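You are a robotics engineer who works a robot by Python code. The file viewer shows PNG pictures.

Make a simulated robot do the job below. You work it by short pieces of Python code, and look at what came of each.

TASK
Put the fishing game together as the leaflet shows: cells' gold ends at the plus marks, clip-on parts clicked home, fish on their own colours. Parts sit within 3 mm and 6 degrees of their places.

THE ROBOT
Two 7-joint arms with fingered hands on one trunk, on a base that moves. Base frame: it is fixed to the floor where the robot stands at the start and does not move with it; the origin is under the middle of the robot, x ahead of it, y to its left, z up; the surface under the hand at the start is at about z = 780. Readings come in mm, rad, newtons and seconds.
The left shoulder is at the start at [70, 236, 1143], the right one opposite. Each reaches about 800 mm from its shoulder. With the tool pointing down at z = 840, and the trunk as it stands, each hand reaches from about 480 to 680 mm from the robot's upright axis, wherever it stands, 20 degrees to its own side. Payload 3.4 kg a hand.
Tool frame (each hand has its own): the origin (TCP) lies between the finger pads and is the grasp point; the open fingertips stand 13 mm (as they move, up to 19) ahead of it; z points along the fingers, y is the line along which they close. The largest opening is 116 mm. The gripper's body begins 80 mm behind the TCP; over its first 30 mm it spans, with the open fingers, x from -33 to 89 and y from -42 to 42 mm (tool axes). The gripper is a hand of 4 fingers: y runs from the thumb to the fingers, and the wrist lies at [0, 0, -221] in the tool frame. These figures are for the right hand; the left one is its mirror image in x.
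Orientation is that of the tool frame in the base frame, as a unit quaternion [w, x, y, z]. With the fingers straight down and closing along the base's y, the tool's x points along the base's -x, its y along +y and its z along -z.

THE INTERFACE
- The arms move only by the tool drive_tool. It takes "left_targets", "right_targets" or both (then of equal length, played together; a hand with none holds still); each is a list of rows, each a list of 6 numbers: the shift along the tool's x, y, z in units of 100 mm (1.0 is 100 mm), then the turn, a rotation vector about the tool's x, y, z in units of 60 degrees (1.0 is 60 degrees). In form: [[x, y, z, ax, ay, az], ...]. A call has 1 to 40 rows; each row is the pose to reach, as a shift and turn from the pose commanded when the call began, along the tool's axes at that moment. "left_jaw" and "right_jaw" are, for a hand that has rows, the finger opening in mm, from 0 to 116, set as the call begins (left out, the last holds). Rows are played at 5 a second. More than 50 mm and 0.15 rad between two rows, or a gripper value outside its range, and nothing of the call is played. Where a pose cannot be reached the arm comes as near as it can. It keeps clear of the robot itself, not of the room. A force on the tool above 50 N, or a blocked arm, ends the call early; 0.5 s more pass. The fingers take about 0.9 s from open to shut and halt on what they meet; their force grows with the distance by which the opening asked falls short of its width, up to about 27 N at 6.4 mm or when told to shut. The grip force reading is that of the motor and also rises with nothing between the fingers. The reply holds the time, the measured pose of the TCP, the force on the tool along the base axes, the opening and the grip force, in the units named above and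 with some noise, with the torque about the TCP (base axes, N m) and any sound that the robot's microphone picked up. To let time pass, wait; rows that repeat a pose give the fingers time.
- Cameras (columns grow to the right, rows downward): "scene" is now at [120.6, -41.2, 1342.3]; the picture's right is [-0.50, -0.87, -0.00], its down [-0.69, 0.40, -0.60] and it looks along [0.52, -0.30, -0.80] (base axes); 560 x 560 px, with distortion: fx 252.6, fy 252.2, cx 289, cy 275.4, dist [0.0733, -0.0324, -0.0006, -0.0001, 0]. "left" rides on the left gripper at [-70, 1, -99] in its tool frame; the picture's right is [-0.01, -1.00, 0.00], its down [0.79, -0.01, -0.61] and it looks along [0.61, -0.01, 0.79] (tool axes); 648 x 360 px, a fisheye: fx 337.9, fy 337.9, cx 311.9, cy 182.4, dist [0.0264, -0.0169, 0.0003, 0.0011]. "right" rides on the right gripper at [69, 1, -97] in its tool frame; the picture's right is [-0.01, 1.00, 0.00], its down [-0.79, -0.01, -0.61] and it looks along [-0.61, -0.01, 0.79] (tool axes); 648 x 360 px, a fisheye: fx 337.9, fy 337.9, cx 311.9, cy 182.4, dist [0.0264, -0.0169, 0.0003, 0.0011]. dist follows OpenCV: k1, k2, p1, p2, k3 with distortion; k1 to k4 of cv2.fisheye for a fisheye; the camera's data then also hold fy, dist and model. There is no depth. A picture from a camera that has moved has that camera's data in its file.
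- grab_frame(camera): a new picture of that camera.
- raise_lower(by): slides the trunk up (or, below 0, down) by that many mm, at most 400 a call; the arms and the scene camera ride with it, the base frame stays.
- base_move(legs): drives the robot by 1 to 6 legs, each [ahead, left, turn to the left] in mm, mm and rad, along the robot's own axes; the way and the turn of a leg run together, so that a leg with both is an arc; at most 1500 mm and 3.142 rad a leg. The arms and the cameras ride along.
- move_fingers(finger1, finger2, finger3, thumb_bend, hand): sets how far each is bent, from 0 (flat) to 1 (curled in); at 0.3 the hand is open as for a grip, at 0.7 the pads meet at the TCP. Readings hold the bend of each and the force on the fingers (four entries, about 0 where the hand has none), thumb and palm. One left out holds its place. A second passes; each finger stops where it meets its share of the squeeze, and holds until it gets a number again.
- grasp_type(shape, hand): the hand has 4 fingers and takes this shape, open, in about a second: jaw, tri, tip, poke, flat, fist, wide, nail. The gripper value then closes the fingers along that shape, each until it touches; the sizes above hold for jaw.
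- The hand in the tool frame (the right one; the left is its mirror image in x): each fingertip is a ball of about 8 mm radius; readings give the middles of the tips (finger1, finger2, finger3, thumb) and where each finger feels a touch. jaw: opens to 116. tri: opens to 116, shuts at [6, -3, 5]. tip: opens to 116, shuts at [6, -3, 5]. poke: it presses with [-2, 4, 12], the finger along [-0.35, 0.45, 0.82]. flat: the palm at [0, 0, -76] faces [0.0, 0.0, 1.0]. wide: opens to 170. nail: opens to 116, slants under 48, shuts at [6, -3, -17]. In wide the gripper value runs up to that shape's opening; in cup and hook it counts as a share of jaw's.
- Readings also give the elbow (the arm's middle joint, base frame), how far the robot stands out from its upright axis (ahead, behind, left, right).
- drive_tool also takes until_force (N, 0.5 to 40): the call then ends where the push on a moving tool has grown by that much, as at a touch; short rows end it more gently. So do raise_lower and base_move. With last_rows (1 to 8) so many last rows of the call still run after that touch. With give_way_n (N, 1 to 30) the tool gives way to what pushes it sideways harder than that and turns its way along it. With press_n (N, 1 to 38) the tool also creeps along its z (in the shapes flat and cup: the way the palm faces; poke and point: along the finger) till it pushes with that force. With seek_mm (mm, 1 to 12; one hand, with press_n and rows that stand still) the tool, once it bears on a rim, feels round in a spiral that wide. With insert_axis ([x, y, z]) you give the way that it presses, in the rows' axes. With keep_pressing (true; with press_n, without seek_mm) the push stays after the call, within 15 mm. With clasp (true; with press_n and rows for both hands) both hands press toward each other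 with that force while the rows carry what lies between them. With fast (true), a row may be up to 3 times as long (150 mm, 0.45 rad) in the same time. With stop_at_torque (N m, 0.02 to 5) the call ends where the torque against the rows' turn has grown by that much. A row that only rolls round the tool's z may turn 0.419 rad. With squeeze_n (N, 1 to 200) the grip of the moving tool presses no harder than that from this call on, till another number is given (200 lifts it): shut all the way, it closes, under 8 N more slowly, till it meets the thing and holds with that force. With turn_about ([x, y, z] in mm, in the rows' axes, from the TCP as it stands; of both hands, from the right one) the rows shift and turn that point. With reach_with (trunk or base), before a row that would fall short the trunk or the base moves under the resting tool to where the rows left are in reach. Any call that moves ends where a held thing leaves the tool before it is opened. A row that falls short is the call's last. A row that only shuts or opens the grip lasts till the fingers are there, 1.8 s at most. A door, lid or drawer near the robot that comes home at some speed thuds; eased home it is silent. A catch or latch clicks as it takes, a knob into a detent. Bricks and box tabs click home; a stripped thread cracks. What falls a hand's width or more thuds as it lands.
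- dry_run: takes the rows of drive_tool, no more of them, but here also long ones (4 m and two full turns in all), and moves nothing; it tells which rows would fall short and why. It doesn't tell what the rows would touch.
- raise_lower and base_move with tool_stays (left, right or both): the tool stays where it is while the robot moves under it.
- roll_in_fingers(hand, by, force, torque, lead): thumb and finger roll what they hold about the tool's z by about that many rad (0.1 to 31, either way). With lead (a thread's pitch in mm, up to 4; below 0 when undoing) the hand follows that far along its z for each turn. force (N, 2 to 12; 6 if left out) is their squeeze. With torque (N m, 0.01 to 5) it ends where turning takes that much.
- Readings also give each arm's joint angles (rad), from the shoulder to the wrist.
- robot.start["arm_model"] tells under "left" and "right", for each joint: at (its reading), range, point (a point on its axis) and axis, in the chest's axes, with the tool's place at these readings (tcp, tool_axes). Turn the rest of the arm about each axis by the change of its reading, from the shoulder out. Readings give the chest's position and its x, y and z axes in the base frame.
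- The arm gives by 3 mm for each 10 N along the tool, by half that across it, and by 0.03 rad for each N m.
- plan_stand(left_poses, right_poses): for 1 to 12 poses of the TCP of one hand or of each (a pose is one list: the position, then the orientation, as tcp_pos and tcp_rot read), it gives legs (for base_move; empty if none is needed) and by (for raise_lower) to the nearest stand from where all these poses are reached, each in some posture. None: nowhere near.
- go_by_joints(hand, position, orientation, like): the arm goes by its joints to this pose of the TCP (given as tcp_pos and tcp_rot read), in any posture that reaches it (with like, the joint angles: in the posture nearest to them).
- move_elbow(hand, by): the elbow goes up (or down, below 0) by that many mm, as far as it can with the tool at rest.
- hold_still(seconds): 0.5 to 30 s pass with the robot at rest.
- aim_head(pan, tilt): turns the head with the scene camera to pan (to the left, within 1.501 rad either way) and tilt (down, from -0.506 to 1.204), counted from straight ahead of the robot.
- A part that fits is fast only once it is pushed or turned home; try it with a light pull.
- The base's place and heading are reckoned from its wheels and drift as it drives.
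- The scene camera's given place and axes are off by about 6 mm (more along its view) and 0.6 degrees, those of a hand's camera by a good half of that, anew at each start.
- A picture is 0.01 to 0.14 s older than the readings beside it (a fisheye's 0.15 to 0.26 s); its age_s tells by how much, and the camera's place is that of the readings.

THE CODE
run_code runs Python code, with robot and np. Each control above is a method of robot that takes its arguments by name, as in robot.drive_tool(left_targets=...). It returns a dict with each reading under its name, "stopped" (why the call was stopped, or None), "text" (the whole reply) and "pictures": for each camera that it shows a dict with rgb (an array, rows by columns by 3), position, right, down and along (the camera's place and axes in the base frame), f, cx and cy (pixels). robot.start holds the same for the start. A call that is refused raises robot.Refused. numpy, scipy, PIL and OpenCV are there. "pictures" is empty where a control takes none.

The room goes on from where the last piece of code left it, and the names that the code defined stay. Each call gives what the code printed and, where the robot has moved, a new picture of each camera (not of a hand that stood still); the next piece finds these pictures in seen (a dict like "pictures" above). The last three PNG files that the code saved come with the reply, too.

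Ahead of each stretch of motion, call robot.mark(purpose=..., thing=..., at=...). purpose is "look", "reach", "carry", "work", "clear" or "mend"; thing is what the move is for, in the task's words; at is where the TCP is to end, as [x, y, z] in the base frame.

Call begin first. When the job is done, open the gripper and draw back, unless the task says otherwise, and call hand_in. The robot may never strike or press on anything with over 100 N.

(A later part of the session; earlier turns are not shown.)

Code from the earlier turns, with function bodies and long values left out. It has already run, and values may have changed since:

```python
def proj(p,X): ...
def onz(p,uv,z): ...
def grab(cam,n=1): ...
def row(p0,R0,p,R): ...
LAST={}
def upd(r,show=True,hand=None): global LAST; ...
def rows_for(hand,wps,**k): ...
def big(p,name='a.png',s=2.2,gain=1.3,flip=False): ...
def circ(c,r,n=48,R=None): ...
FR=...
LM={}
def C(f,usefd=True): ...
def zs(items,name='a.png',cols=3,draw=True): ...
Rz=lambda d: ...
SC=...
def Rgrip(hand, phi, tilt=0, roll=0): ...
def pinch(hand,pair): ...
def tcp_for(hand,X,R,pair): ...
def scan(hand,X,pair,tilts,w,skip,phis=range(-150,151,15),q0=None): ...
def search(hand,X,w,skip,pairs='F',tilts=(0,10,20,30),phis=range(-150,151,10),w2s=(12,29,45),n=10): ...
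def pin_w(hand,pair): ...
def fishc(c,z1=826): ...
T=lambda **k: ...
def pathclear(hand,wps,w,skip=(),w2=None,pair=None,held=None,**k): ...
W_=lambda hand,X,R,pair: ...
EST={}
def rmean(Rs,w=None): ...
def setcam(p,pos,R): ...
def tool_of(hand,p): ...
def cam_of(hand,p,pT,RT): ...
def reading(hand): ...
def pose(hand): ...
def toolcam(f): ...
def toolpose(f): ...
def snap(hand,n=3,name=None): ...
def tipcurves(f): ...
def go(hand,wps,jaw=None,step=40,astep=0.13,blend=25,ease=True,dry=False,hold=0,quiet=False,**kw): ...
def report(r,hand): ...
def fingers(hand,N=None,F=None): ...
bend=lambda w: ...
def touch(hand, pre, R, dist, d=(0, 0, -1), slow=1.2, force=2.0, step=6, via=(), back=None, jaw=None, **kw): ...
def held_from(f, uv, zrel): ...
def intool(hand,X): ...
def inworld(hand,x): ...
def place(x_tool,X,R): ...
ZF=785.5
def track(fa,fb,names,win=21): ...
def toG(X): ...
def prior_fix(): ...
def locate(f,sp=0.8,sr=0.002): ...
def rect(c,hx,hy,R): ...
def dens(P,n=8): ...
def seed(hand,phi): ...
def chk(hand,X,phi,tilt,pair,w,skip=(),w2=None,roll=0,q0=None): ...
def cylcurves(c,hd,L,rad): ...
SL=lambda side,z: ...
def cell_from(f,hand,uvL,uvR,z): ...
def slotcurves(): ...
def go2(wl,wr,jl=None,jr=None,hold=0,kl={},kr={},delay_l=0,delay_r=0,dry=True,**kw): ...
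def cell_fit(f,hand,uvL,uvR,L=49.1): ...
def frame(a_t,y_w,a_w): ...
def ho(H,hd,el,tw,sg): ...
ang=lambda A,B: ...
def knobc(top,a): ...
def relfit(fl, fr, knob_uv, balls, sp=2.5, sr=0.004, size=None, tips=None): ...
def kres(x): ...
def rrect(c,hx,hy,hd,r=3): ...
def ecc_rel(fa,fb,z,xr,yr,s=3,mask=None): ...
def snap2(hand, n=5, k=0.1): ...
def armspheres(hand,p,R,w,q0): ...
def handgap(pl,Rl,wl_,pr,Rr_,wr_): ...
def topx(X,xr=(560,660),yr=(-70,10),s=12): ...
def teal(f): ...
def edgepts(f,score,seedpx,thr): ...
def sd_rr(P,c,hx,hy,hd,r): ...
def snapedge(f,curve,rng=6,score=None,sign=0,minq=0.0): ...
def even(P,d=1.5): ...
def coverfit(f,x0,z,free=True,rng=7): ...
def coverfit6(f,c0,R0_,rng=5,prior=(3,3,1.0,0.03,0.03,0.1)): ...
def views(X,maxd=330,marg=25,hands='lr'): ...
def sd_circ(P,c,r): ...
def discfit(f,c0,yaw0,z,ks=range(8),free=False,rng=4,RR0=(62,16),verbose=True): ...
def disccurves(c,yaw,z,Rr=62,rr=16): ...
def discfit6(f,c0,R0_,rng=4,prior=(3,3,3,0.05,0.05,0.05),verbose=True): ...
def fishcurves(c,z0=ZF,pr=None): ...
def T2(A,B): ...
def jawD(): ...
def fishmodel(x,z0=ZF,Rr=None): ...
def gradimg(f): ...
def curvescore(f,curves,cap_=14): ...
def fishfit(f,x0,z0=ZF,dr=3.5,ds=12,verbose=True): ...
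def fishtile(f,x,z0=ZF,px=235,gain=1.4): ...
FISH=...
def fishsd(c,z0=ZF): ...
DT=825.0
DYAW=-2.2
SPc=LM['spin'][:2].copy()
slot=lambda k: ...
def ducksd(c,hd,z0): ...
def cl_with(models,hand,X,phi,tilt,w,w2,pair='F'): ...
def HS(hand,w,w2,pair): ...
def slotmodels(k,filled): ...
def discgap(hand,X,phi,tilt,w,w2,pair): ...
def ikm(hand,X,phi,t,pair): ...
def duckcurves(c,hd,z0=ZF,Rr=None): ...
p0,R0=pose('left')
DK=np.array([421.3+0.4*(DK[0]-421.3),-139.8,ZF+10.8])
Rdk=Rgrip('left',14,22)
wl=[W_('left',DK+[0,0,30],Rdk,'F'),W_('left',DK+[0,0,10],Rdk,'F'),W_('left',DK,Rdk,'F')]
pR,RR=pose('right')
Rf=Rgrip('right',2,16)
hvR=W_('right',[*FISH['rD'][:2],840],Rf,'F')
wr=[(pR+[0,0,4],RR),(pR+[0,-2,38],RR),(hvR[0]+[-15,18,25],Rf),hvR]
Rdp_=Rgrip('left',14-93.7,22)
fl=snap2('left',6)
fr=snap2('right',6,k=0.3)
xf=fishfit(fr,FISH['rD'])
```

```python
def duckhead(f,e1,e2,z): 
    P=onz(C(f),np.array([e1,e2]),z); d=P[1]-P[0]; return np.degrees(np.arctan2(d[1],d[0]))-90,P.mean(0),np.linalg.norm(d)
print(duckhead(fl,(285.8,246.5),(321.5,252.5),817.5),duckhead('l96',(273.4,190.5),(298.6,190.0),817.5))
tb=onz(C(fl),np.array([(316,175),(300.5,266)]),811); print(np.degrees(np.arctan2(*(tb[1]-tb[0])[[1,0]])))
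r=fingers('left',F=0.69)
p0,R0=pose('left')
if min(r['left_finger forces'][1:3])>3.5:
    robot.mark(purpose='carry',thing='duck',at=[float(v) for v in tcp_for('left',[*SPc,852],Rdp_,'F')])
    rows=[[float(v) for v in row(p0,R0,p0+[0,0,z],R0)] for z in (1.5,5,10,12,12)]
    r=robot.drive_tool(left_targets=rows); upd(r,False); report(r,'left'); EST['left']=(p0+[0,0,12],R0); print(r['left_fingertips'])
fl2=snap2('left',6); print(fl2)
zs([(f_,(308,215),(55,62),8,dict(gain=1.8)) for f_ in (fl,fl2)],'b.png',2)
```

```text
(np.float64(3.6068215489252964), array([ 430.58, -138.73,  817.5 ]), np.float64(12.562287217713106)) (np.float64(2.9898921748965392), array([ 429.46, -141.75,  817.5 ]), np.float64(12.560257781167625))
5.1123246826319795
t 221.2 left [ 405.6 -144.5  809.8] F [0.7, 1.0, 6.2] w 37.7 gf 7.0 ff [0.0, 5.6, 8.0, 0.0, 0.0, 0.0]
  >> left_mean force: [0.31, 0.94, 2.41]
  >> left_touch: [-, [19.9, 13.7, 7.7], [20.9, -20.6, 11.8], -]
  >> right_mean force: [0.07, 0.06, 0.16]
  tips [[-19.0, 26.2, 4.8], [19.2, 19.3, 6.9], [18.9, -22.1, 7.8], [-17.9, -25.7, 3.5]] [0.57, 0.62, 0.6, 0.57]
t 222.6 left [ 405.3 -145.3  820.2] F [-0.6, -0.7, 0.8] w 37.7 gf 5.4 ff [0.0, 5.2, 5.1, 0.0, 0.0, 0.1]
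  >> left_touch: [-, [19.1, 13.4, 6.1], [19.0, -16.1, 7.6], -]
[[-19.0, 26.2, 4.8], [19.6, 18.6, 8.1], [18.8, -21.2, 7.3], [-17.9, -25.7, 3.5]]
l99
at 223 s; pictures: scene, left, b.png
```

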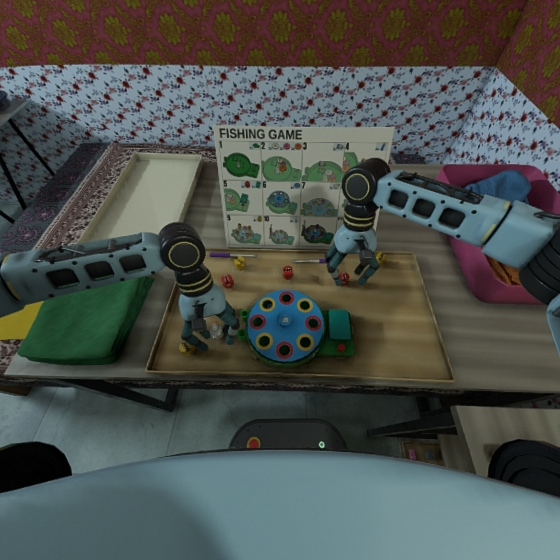

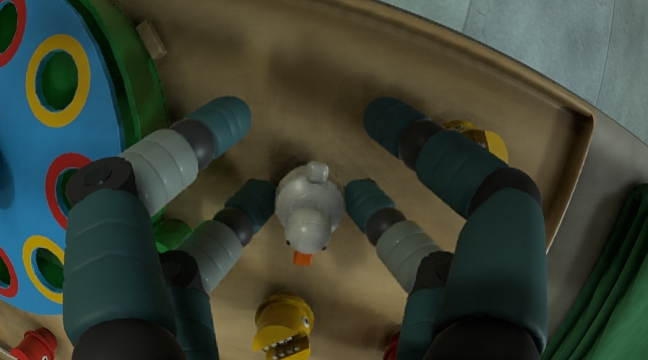

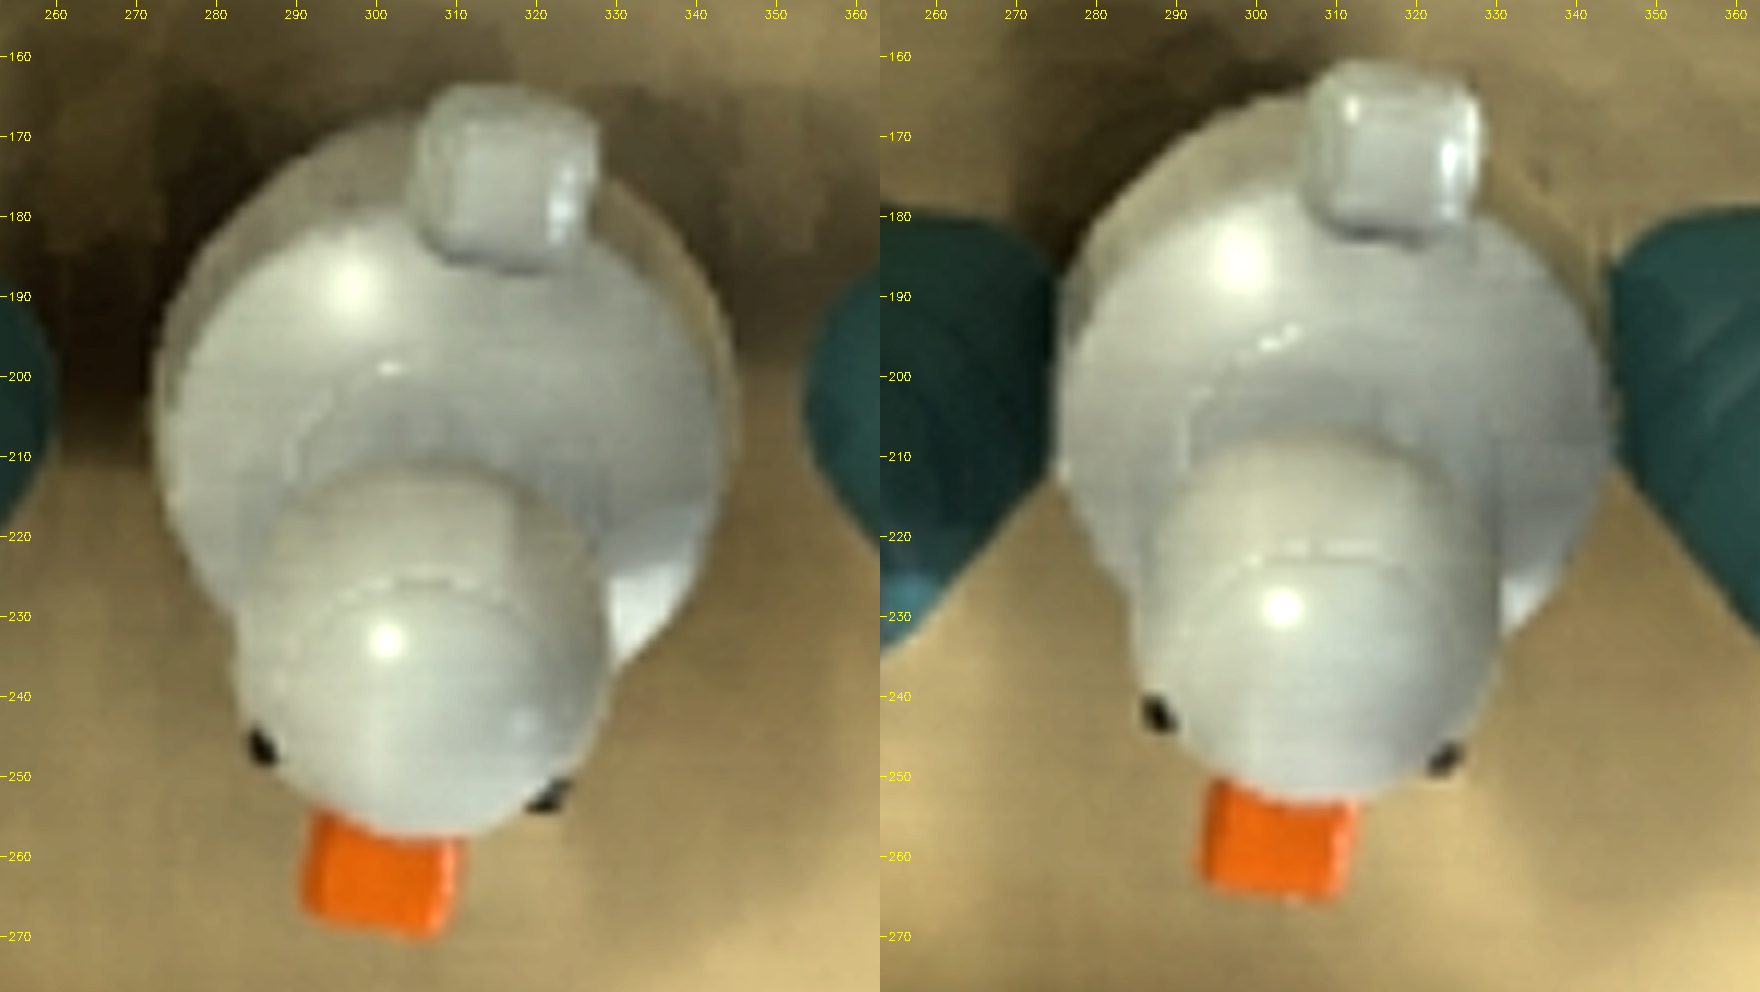

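```python
import inspect, time
ps=grab('scene',3); big(ps,'a.png',s=2.4,gain=1.2)
big(FR['l99'][1],'b.png',s=2.2)
print(list(SC.keys()))
print(LAST['left_fingertips'],LAST['left_bend'],LAST['left_joint angles'])
print(Rgrip('left',14,22), pose('left'))
print(SPc,DT,DYAW,LM)
```

```text
['floor', 'wallL', 'wallN', 'wallF', 'wallR', 'rim', 'sp3', 'HF', 'HN', 'deck', 'duck', 'rodA', 'rodB', 'leaflet', 'shirts', 'bin', 'ltray', 'yA', 'rA', 'yB', 'rB', 'yC', 'rC', 'rD', 'yD', 'cFR', 'cNR', 'cNL', 'cFL', 'cstop', 'knob', 'cover', 'disc', 'dhub']
[[-19.0, 26.2, 4.8], [19.6, 18.6, 8.1], [18.8, -21.2, 7.3], [-17.9, -25.7, 3.5]] [0.57, 0.62, 0.6, 0.57] [1.216, 0.887, -1.576, 1.995, 1.623, -1.489, -0.234]
[[ 0.9   0.24 -0.36]
 [ 0.22 -0.97 -0.09]
 [-0.37  0.   -0.93]] (array([ 405.66, -144.  ,  820.24]), array([[ 0.9 ,  0.24, -0.36],
       [ 0.22, -0.97, -0.09],
       [-0.37,  0.  , -0.93]]))
[ 434.1  -294.81] 825.0 -2.2 {'hubW': array([435.14, -29.85, 801.09]), 'pinW': array([ 481.86, -301.24,  804.79]), 'pinP': array([ 465.39, -326.58,  804.95]), 'spin': array([ 434.1 , -294.81,  846.03]), 'HF': array([ 461.8 , -198.9 ,  812.88]), 'HN': array([ 414.01, -197.07,  813.03]), 'hubP': array([ 368.45, -154.89,  801.2 ]), 'eye': array([ 429.44, -133.32,  817.72]), '_LALB20': array([ 791.67, -245.33,  982.92]), '_LALB21': array([ 710.48, -252.86,  841.21]), '_LALB22': array([ 732.62, -343.39,  884.6 ]), '_LALB23': array([ 724.55, -342.37,  870.73]), '_LALB24': array([ 709.34, -340.81,  843.6 ]), '_LALB25': array([ 740.27, -377.73,  900.97]), '_LALB26': array([ 745.79, -247.93,  901.34]), '_LALB27': array([ 722.89, -237.01,  862.22]), '_LALB28': array([ 741.75, -380.05,  903.15]), '_LALB29': array([ 709.61, -344.78,  844.46]), '_LALB210': array([ 720.43, -245.77,  857.42]), '_LALB211':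 array([ 766.53, -242.17,  938.65]), '_LALB212': array([ 784.67, -448.29,  986.34]), '_LALB213': array([ 724.07, -344.91,  870.1 ]), '_LALB214': array([ 717.87, -324.13,  857.93]), '_LALB215': array([ 718.89, -325.86,  860.65]), '_LALB216': array([ 728.3 , -344.25,  877.52]), '_LALB217': array([ 738.42, -375.6 ,  896.08]), '_LALB218': array([ 715.97, -438.78,  863.34]), '_LALB219': array([ 785.3 , -438.63,  984.06]), '_L2L30': array([ 734.75, -220.64,  853.64]), '_L2L31': array([ 732.54, -248.84,  850.81]), '_L2L32': array([ 758.4 , -208.65,  895.69]), '_L2L33': array([ 713.54, -179.08,  817.52]), '_L2L34': array([ 713.22, -143.57,  813.01]), '_L2L35': array([ 725.81, -169.9 ,  836.1 ]), '_L2L36': array([ 721.95, -192.09,  831.81]), '_L2L37': array([ 734.86, -214.07,  852.13]), '_L2L38': array([358.45,  -8.48, 793.11]), '_L2L39': array([ 732.1 , -224.22,  851.24]), '_L2L310': array([ 738.2 , -211.86,  856.25]), '_L2L311': array([ 734.8 , -237.08,  854.79]), '_L2L312': array([671.63, -44.58, 780.34]), '_L2L313': array([ 711.92, -157.69,  814.88]), '_L2L314': array([ 739.65, -216.33,  863.76]), '_L2L315': array([ 727.7 , -173.09,  841.07]), '_L2L316': array([638.24,  -7.27, 781.66]), '_L2L317': array([ 717.5 , -199.84,  826.43]), '_L2L318': array([ 718.95, -153.11,  826.22]), '_L2L319': array([ 724.21, -207.14,  834.38]), 'pinO': array([ 432.47, -331.16,  805.39]), 'btnH': array([ 380.54, -414.33,  806.04]), 'plusL': array([ 450.87, -408.09,  800.33]), 'plusR': array([ 450.12, -426.24,  800.5 ]), 'dhub': array([ 482.92, -557.12,  806.33]), 'dL': array([ 485.47, -495.26,  789.84]), 'dNL': array([ 440.81, -511.26,  790.09]), 'dN': array([ 420.66, -554.18,  790.15]), 'dNR': array([ 436.64, -598.87,  790.29]), 'dR': array([ 479.68, -619.02,  790.38]), 'dFR': array([ 523.8 , -602.92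,  790.7 ]), 'hubO': array([ 574.49, -372.68,  801.32]), 'cFR': array([ 494.6 , -275.88,  798.99]), 'cNR': array([ 470.53, -274.37,  798.88]), 'cNL': array([ 471.3 , -252.44,  798.65]), 'hubW2': array([434.58, -89.83, 801.86]), 'beak': array([ 436.75, -139.35,  813.8 ]), 'cFL': array([ 495.28, -253.48,  798.8 ]), 'bwN': array([ 477.94, -248.72,  799.48]), 'bwF': array([ 489.03, -249.58,  800.42]), 'fwN': array([ 476.87, -278.1 ,  793.02]), 'fwF': array([ 487.67, -279.24,  794.25]), 'padBN': array([ 475.1 , -253.45,  799.12]), 'padBF': array([ 487.26, -254.01,  799.21]), 'mt1': array([ 372.51, -488.63,  801.7 ]), 'mt2': array([ 380.12, -490.95,  802.12]), 'minusL': array([ 414.45, -406.74,  800.11]), 'minusR': array([ 414.04, -424.25,  801.35]), 'knob': array([ 559. , -237.3,  803.8]), 'cl0': array([ 517.32, -249.83,  793.  ]), 'knob2': array([ 525.9, -239.6,  803.5]), 'k1': array([ 406.25, -399.86,  811.  ]), 'k2': array([ 444.49, -426.11,  814.5 ]), 'k3': array([ 444.86, -408.23,  814.5 ]), 'k4': array([ 361.27, -425.46,  793.  ]), 'k5': array([ 361.72, -405.64,  793.  ]), 'knobT': array([ 380.54, -414.33,  818.04])}
at 223 s; pictures: a.png, b.png
```

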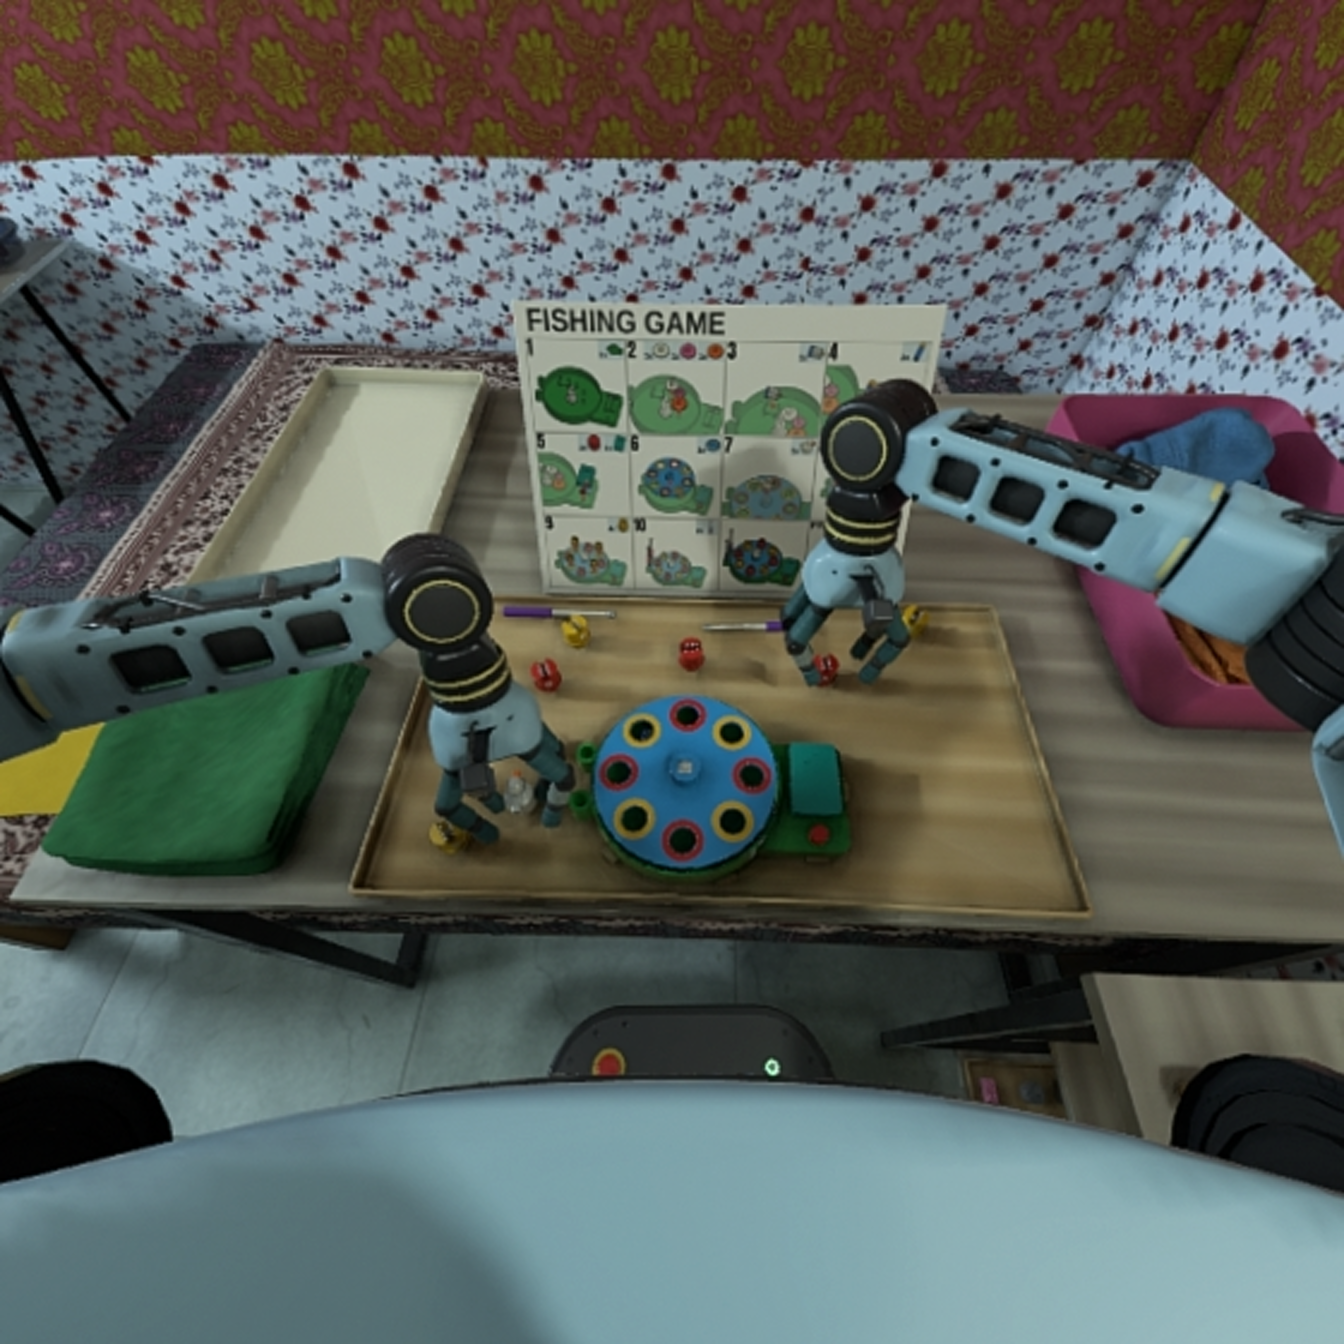

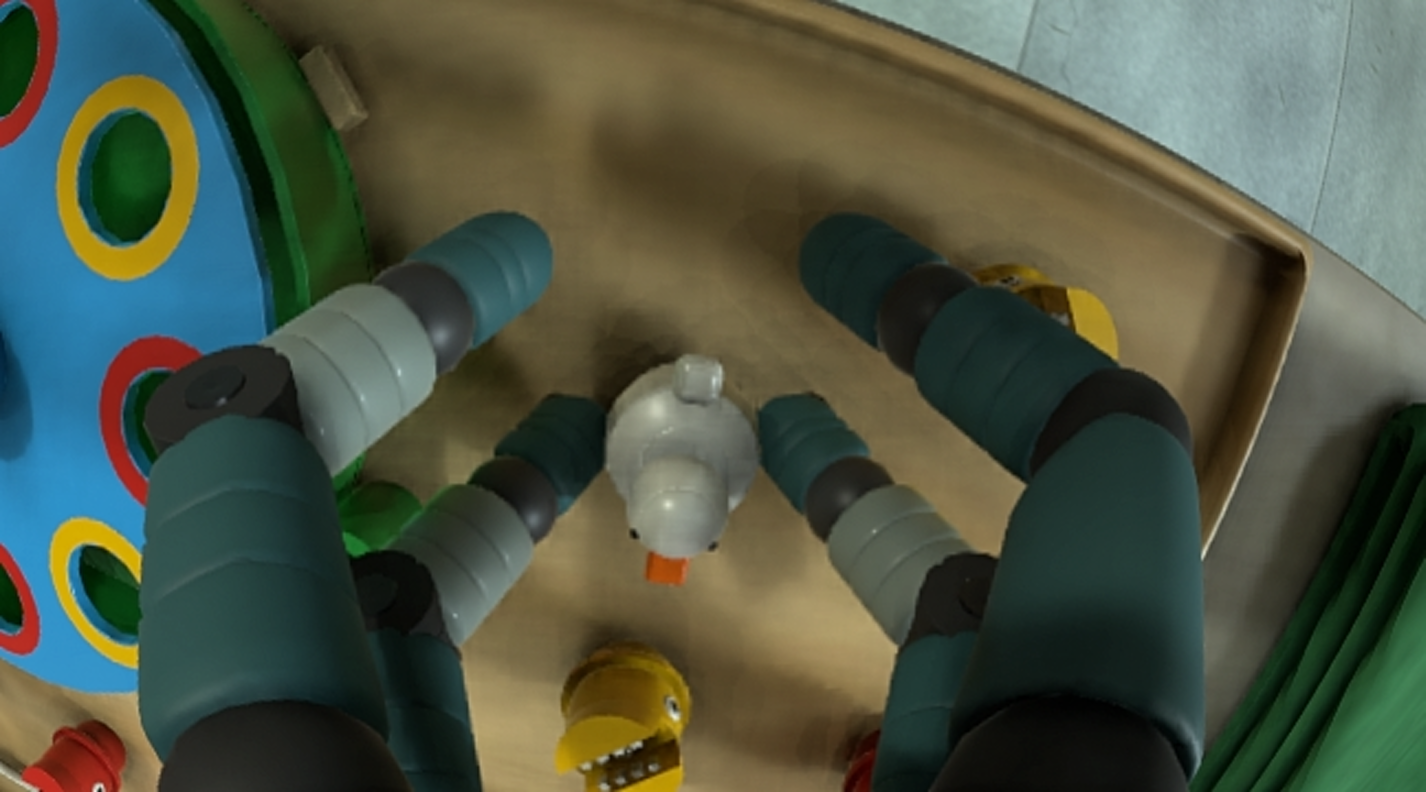

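```python
p97,R97=toolpose('l97'); print(p97,R97, DK)
xd=R97.T@(np.array([DK[0],DK[1],ZF])-p97); print('duck base in tool before pinch',xd)
c99=C('l99'); 
# shift seen in the picture
cam_t=R97.T@np.array([C('l97')['right'],C('l97')['down'],C('l97')['along']]).T
D=np.linalg.norm(C('l97')['position']-np.array([DK[0],DK[1],ZF+20])); print(D)
sh=cam_t[:,0]*1.7*D/338+cam_t[:,1]*(-3.7)*D/338; print('shift in tool',sh)
Rd_t=R97.T@Rz(3.8)
p,R=pose('left')
def dcur(f,xd_,Rd_):
    p,R=toolpose(f); o=p+R@xd_; Rr=R@Rd_
    return duckcurves(o[:2],0,o[2],Rr)
zs([('l97',(310,205),70,4.5,dict(gain=1.3,curves=dcur('l97',xd,Rd_t))),('l99',(310,205),70,4.5,dict(gain=1.3,curves=dcur('l99',xd,Rd_t))),('l99',(310,205),70,4.5,dict(gain=1.3,curves=dcur('l99',xd+[0,-0.7,2.3],Rd_t)))],'a.png')
```

```text
[ 405.67 -143.91  808.14] [[ 0.9   0.24 -0.36]
 [ 0.22 -0.97 -0.09]
 [-0.37  0.   -0.93]] [ 421.1 -139.8  796.3]
duck base in tool before pinch [23.28 -0.27 15.02]
125.04058481616896
shift in tool [-1.09 -0.62  0.83]
at 223 s; pictures: a.png
```

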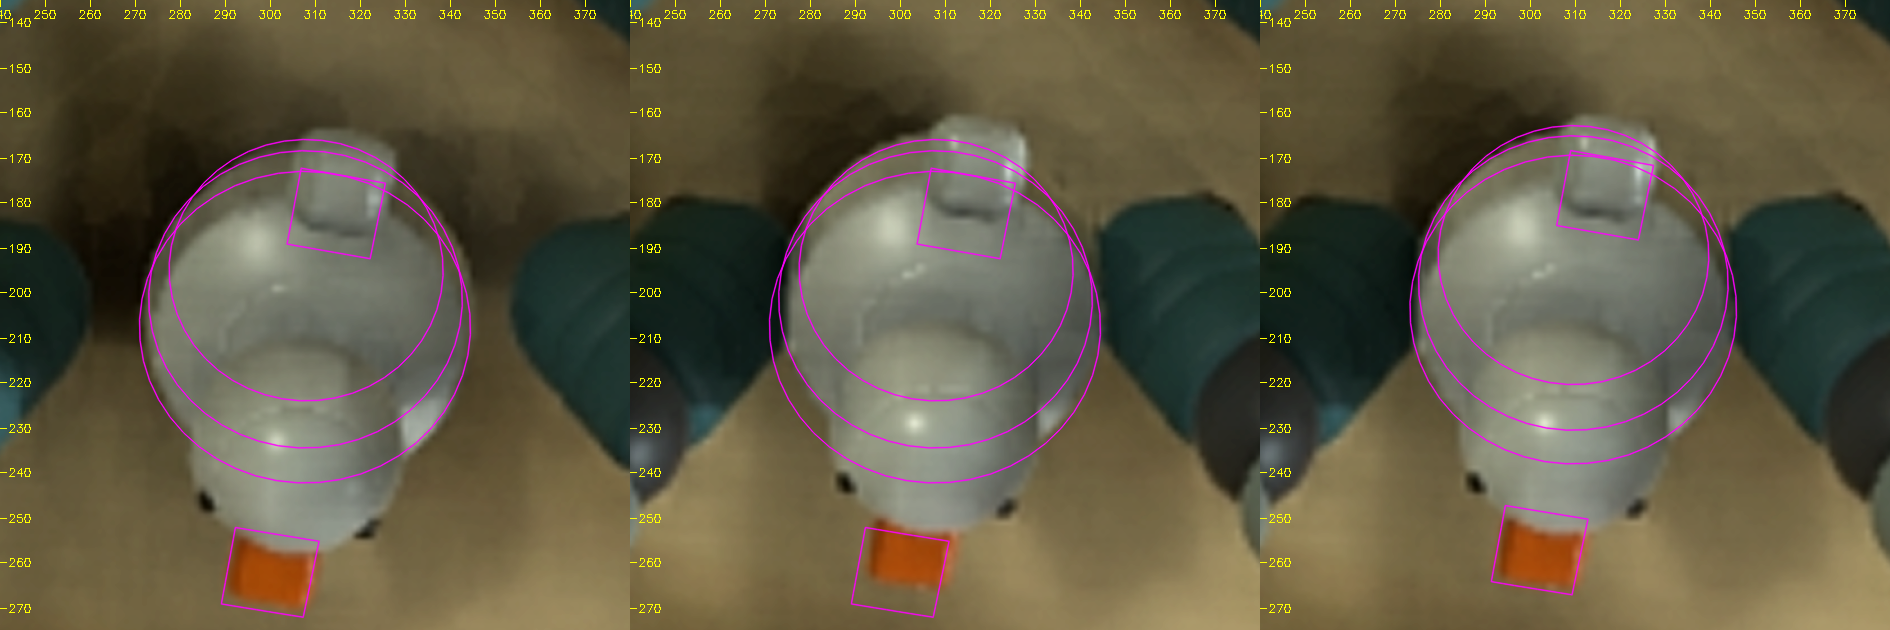

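```python
xd2=xd+np.array([-0.5,-0.65,1.6])
Rpl=Rz(-96)@Rdk
p,R=pose('left'); b0=p+R@xd2; print(b0)
wps=[place(xd2,b0+[0,-3,45],Rz(-8)@Rdk),place(xd2,[428,-225,872],Rz(-55)@Rdk),place(xd2,[SPc[0],SPc[1],868],Rz(-90)@Rdk),place(xd2,[SPc[0],SPc[1],853],Rpl)]
held=(np.array([xd2+R.T@np.array([0,0,h]) for h in (13,25)]),np.array([14.5,12]))
print(pathclear('left',wps,37,skip=('duck',),w2=29,pair='F',held=held))
print(robot.dry_run(left_targets=rows_for('left',wps))['text'][:300])
print([round(handgap(w[0],w[1],37,*pose('right'),37)) for w in wps])
```

```text
[ 419.91 -139.53  796.31]
[(4.5, 'sp3', 'held', [431.0, -280.0, 877.0]), (10.2, 'dhub', 'held', [431.0, -280.0, 877.0]), (14.1, 'HN', 'tipF', [406.0, -144.0, 827.0]), (16.3, 'floor', 'held', [406.0, -144.0, 827.0])]
every row is in reach
left fingertips at the last pose, as now bent (base frame): [[403.0, -266.0, 880.0], [414.0, -299.0, 862.0], [454.0, -293.0, 862.0], [454.0, -260.0, 880.0]]
[204, 93, 54, 51]
at 223 s; pictures: scene
```

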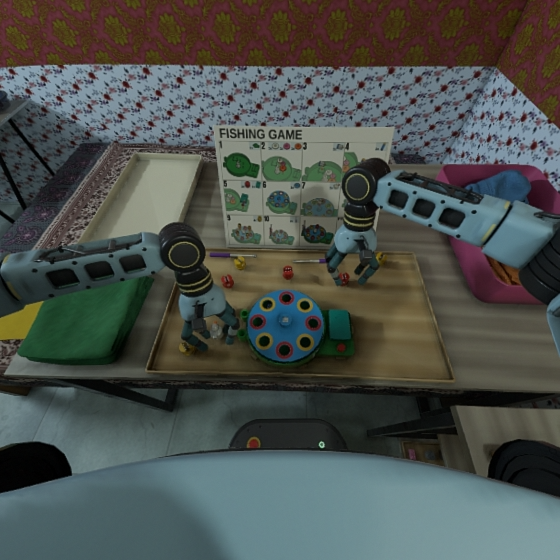

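```python
robot.mark(purpose='carry',thing='duck',at=[float(v) for v in place(xd2,[SPc[0],SPc[1],841.3],Rpl)[0]])
r=go('left',wps,hold=2)
f=snap('left',4); print(f)
c,Rr=discfit6(f,np.r_[SPc,DT],Rz(DYAW))
p,R=toolpose(f); print('duck base',p+R@xd2,'axis',R@Rd_t[:,2],'head',np.degrees(np.arctan2(*(R@Rd_t[:,0])[1::-1])))
zs([(f,(324,180),(324,180),2.5,dict(gain=1.3,curves=dcur(f,xd2,Rd_t)+[c+circ(62.1*(Rz(45*k)@[1,0,0]),18.35,60)@Rr.T for k in range(8)]+[c+circ([0,0,16.3],14)@Rr.T]))],'a.png',cols=1)
```

```text
t 226.5 left [ 429.6 -282.1  876.3] F [-0.4, -0.3, 0.1] w 37.7 gf 5.2 ff [0.1, 5.1, 5.1, 0.0, 0.0, 0.0]
  >> left_mean force: [0.35, 0.31, -0.2]
  >> left_touch: [-, [19.9, 13.7, 6.5], [19.5, -16.2, 5.7], -]
  >> right_mean force: [0.36, -0.28, 0.05]
  rows 17 err [-1.52 -1.91 -0.64] [-0.01 -0.12 -0.17] q [1.578, 0.079, -1.791, 1.691, 1.616, -1.731, -1.388]
l100
l100 disc [ 433.38 -294.6   824.64] ypr [-2.03  0.22 -0.08] mad 0.05 323
duck base [ 433.59 -296.38  852.81] axis [-0. -0.  1.] head -92.40784704796314
at 226 s; pictures: scene, left, a.png
```

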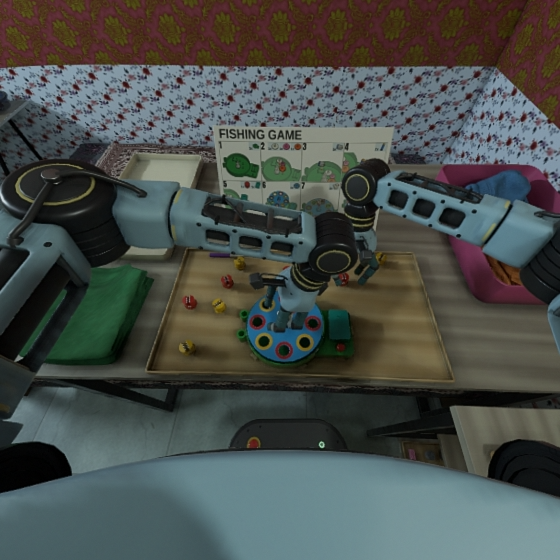

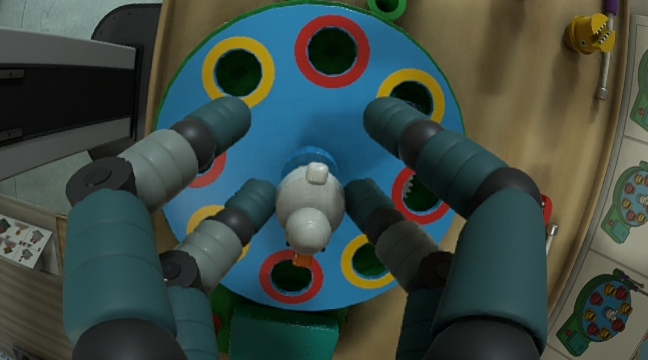

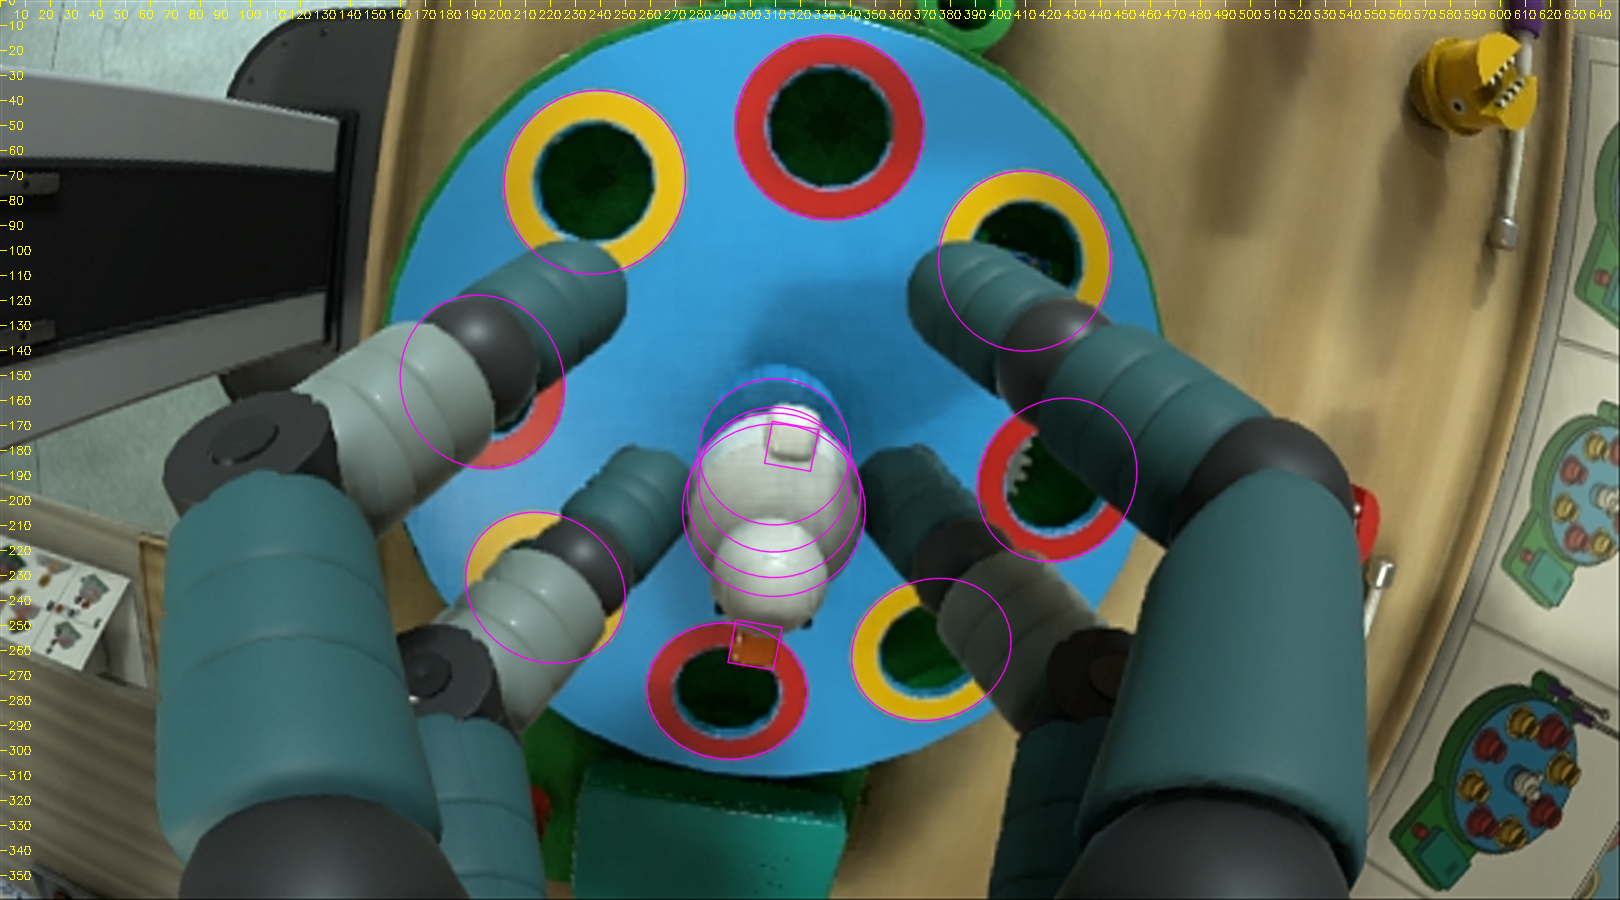

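```python
xd3=np.array([23.1,-1.0,16.5])
p,R=pose('left'); Rp=Rz(0.3)@R
pre,_=place(xd3,[c[0],c[1],848.5],Rp)
r=touch('left',pre,Rp,9,slow=1.2,force=2.5)
print(inworld('left',xd3), r['text'].split('\n')[-3:])
```

```text
t 228.7 left [ 430.3 -280.   864.8] F [0.6, 0.7, 2.9] w 37.7 gf 5.0 ff [0.1, 4.6, 5.5, 0.0, 0.0, 0.0]
  >> left_touch: [-, [18.9, 13.0, 6.1], [18.8, -16.4, 5.6], -]
  >> heard: snap
  went 7.7 of 9.0 off line [ 0.09 -0.32  0.  ] stopped None
[ 433.38 -294.6   839.5 ] ['chest axes: [[1.0, -0.0042, -0.003], [0.0042, 1.0, 0.0007], [0.003, -0.0007, 1.0]]', 'head pan, tilt: [0.0, 0.979]', 'heard: snap']
at 229 s; pictures: scene, left
```

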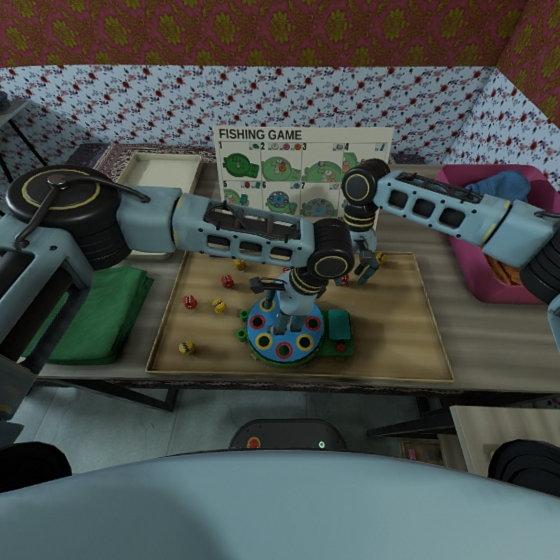

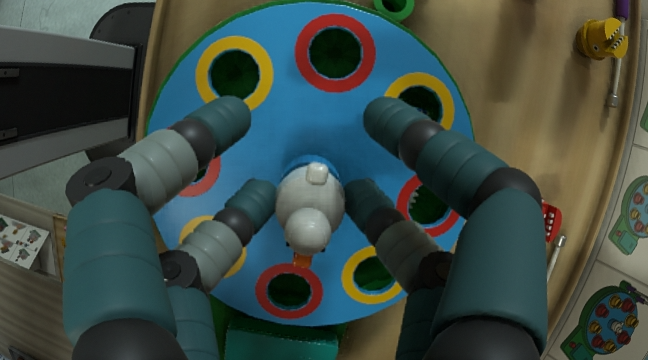

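```python
EST['left']=(reading('left')[0]*0.5+0.5*pose('left')[0],pose('left')[1])
robot.mark(purpose='clear',thing='duck',at=[float(v) for v in pose('left')[0]+[0,0,50]])
r=fingers('left',F=0.57)
f=snap('left',4); print(f)
c,Rr=discfit6(f,np.r_[SPc,DT],Rz(DYAW))
zs([(f,(310,205),70,6,dict(gain=1.2,curves=duckcurves(c,-92.2,c[2]+16.3)))],'a.png',cols=1)
```

```text
t 229.7 left [ 430.4 -280.3  863.6] F [-0.5, 0.9, -0.3] w 37.7 gf 0.0 ff [0.0, 0.0, 0.0, 0.0, 0.1, 0.1]
  >> left_mean force: [0.01, 0.15, 0.49]
  >> right_mean force: [0.42, 0.14, -0.21]
  tips [[-19.0, 26.2, 4.8], [18.5, 27.2, 5.0], [19.1, -28.9, 5.2], [-17.9, -25.7, 3.5]] [0.57, 0.56, 0.56, 0.57]
l101
l101 disc [ 434.13 -294.58  825.2 ] ypr [-2.21  0.13 -0.22] mad 0.05 318
at 230 s; pictures: scene, a.png
```

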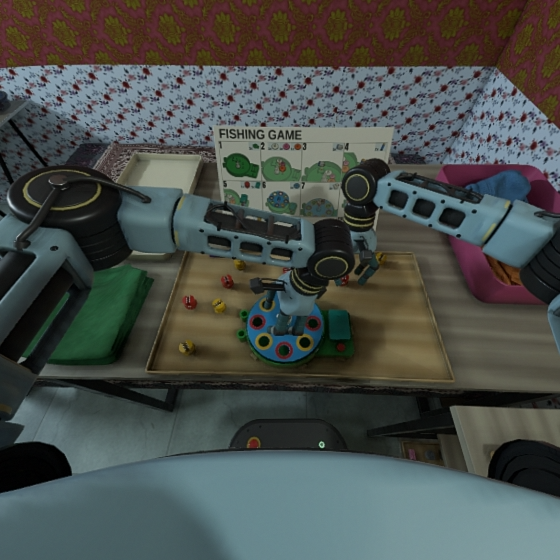

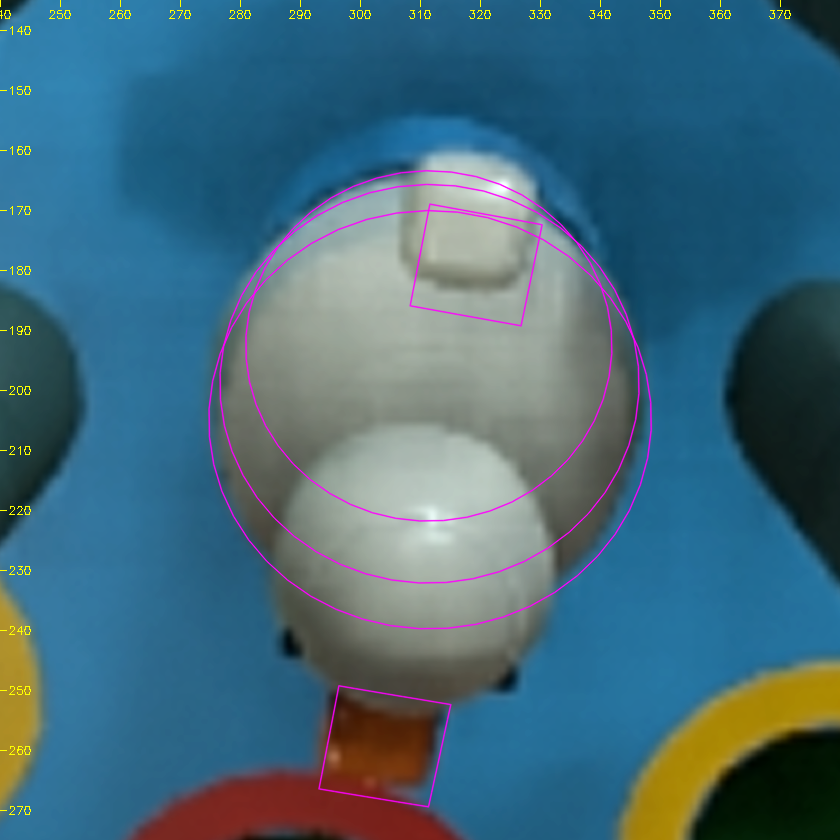

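```python
SC['duck']=ducksd(SPc,-92,841.3)
print(FISH)
fr2=snap2('right',5); xf=fishfit(fr2,(558.8,-443.1,1.9))
zs([fishtile(fr2,xf)],'a.png',cols=1)
pl=pin_w('left','F'); print(pl, pin_w('right','F'))
RB=Rgrip('left',-75,16)
wl=[W_('left',pl+[0,2,50],pose('left')[1],'F'),W_('left',[520,-185,900],RB,'F'),W_('left',[*FISH['rB'][:2],840],RB,'F')]
print(pathclear('left',wl,37))
Rf=Rgrip('right',2,16)
wr=[W_('right',[xf[0],xf[1],828],Rf,'F'),W_('right',[xf[0],xf[1],811],Rf,'F')]
print(pathclear('right',wr,37))
chk('left',[*FISH['rB'][:2],810.5],-75,16,'F',34,skip=('rB',))
```

```text
{'rA': (496.9, -64.7, 11.6), 'rB': (553.5, -148.5, 20), 'rC': (581.4, -300.7, 99), 'rD': (558.5, -444.5, 1.5), 'yA': (387.5, -85, 34), 'yB': (484.6, -138.8, 134.8), 'yC': (611.5, -174, 49.5), 'yD': (621, -550, 143)}
r102 [ 558.44 -442.33    2.02] score 0.55
[ 432.52 -295.7   852.36] [ 558.88 -444.46  839.46]
[(3.1, 'duck', 'tipF', [430.0, -280.0, 871.0]), (12.7, 'dhub', 'tipF', [430.0, -280.0, 871.0]), (14.5, 'rB', 'tipF', [549.0, -132.0, 850.0]), (15.6, 'sp3', 'tipF', [430.0, -280.0, 871.0])]
[(3.4, 'rD', 'tipF', [542.0, -443.0, 827.0]), (17.5, 'floor', 'tipF', [542.0, -443.0, 821.0]), (41.6, 'deck', 'tipN', [542.0, -443.0, 821.0]), (45.7, 'cover', 'tipN', [542.0, -443.0, 821.0])]
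left F phi -75 tilt 16 [(13.6, 'yB', 'midN'), (15.3, 'yC', 'midF'), (17.0, 'floor', 'tipF')] ik 0.44 [ 1.46  0.51 -1.8   1.56  1.41 -1.56 -1.8 ]
at 230 s; pictures: a.png
```

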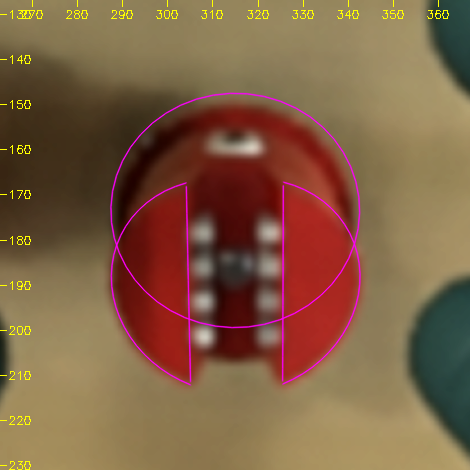

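```python
robot.mark(purpose='reach',thing='red fish',at=[float(v) for v in wr[-1][0]])
r=go2(wl,wr,jl=36,jr=35,hold=2,kr=dict(step=7,blend=8))
fl=snap('left',4); fr=snap('right',4); print(fl,fr)
xl=fishfit(fl,FISH['rB']); xr=fishfit(fr,xf,dr=2)
print('pinch',pin_w('left','F'),pin_w('right','F'),LAST['right_fingertips'],LAST['left_fingertips'])
zs([fishtile(fl,xl,px=300),fishtile(fr,xr,px=300)],'a.png',cols=2)
```

```text
t 232.1 left [ 549.7 -131.   850.7] F [-0.5, 0.2, 0.5] w 36.2 gf 0.1 ff [0.1, 0.0, 0.0, 0.0, 0.0, 0.0]
  >> left_mean force: [0.66, -0.07, -0.24]
  >> right_mean force: [-0.11, -0.24, 0.74]
  rows 11 err [0.57 1.19 0.66] q [1.564, 0.531, -1.831, 1.606, 1.492, -1.581, -1.789]
t 232.1 right [ 540.2 -445.3  821.5] F [-0.8, -0.4, -0.3] w 36.0 gf 0.0 ff [0.1, 0.0, 0.0, 0.0, 0.0, 0.0]
  >> left_mean force: [0.66, -0.07, -0.24]
  >> right_mean force: [-0.11, -0.24, 0.74]
  rows 11 err [-1.36 -2.39  0.46] q [1.292, 0.565, -1.532, 1.433, 1.553, -1.609, -0.74]
l103 r104
l103 [ 555.24 -145.91   21.61] score 0.55
r104 [ 557.95 -443.45    1.46] score 0.52
pinch [ 554.04 -147.37  839.9 ] [ 558.08 -443.62  811.03] [[18.4, 24.8, 3.4], [-20.1, 25.4, 3.9], [-19.9, -26.7, 5.0], [19.6, -25.0, 3.9]] [[-19.0, 26.2, 4.8], [19.0, 25.7, 5.0], [19.9, -25.5, 5.1], [-17.7, -26.1, 4.6]]
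at 232 s; pictures: scene, right, left, a.png
```

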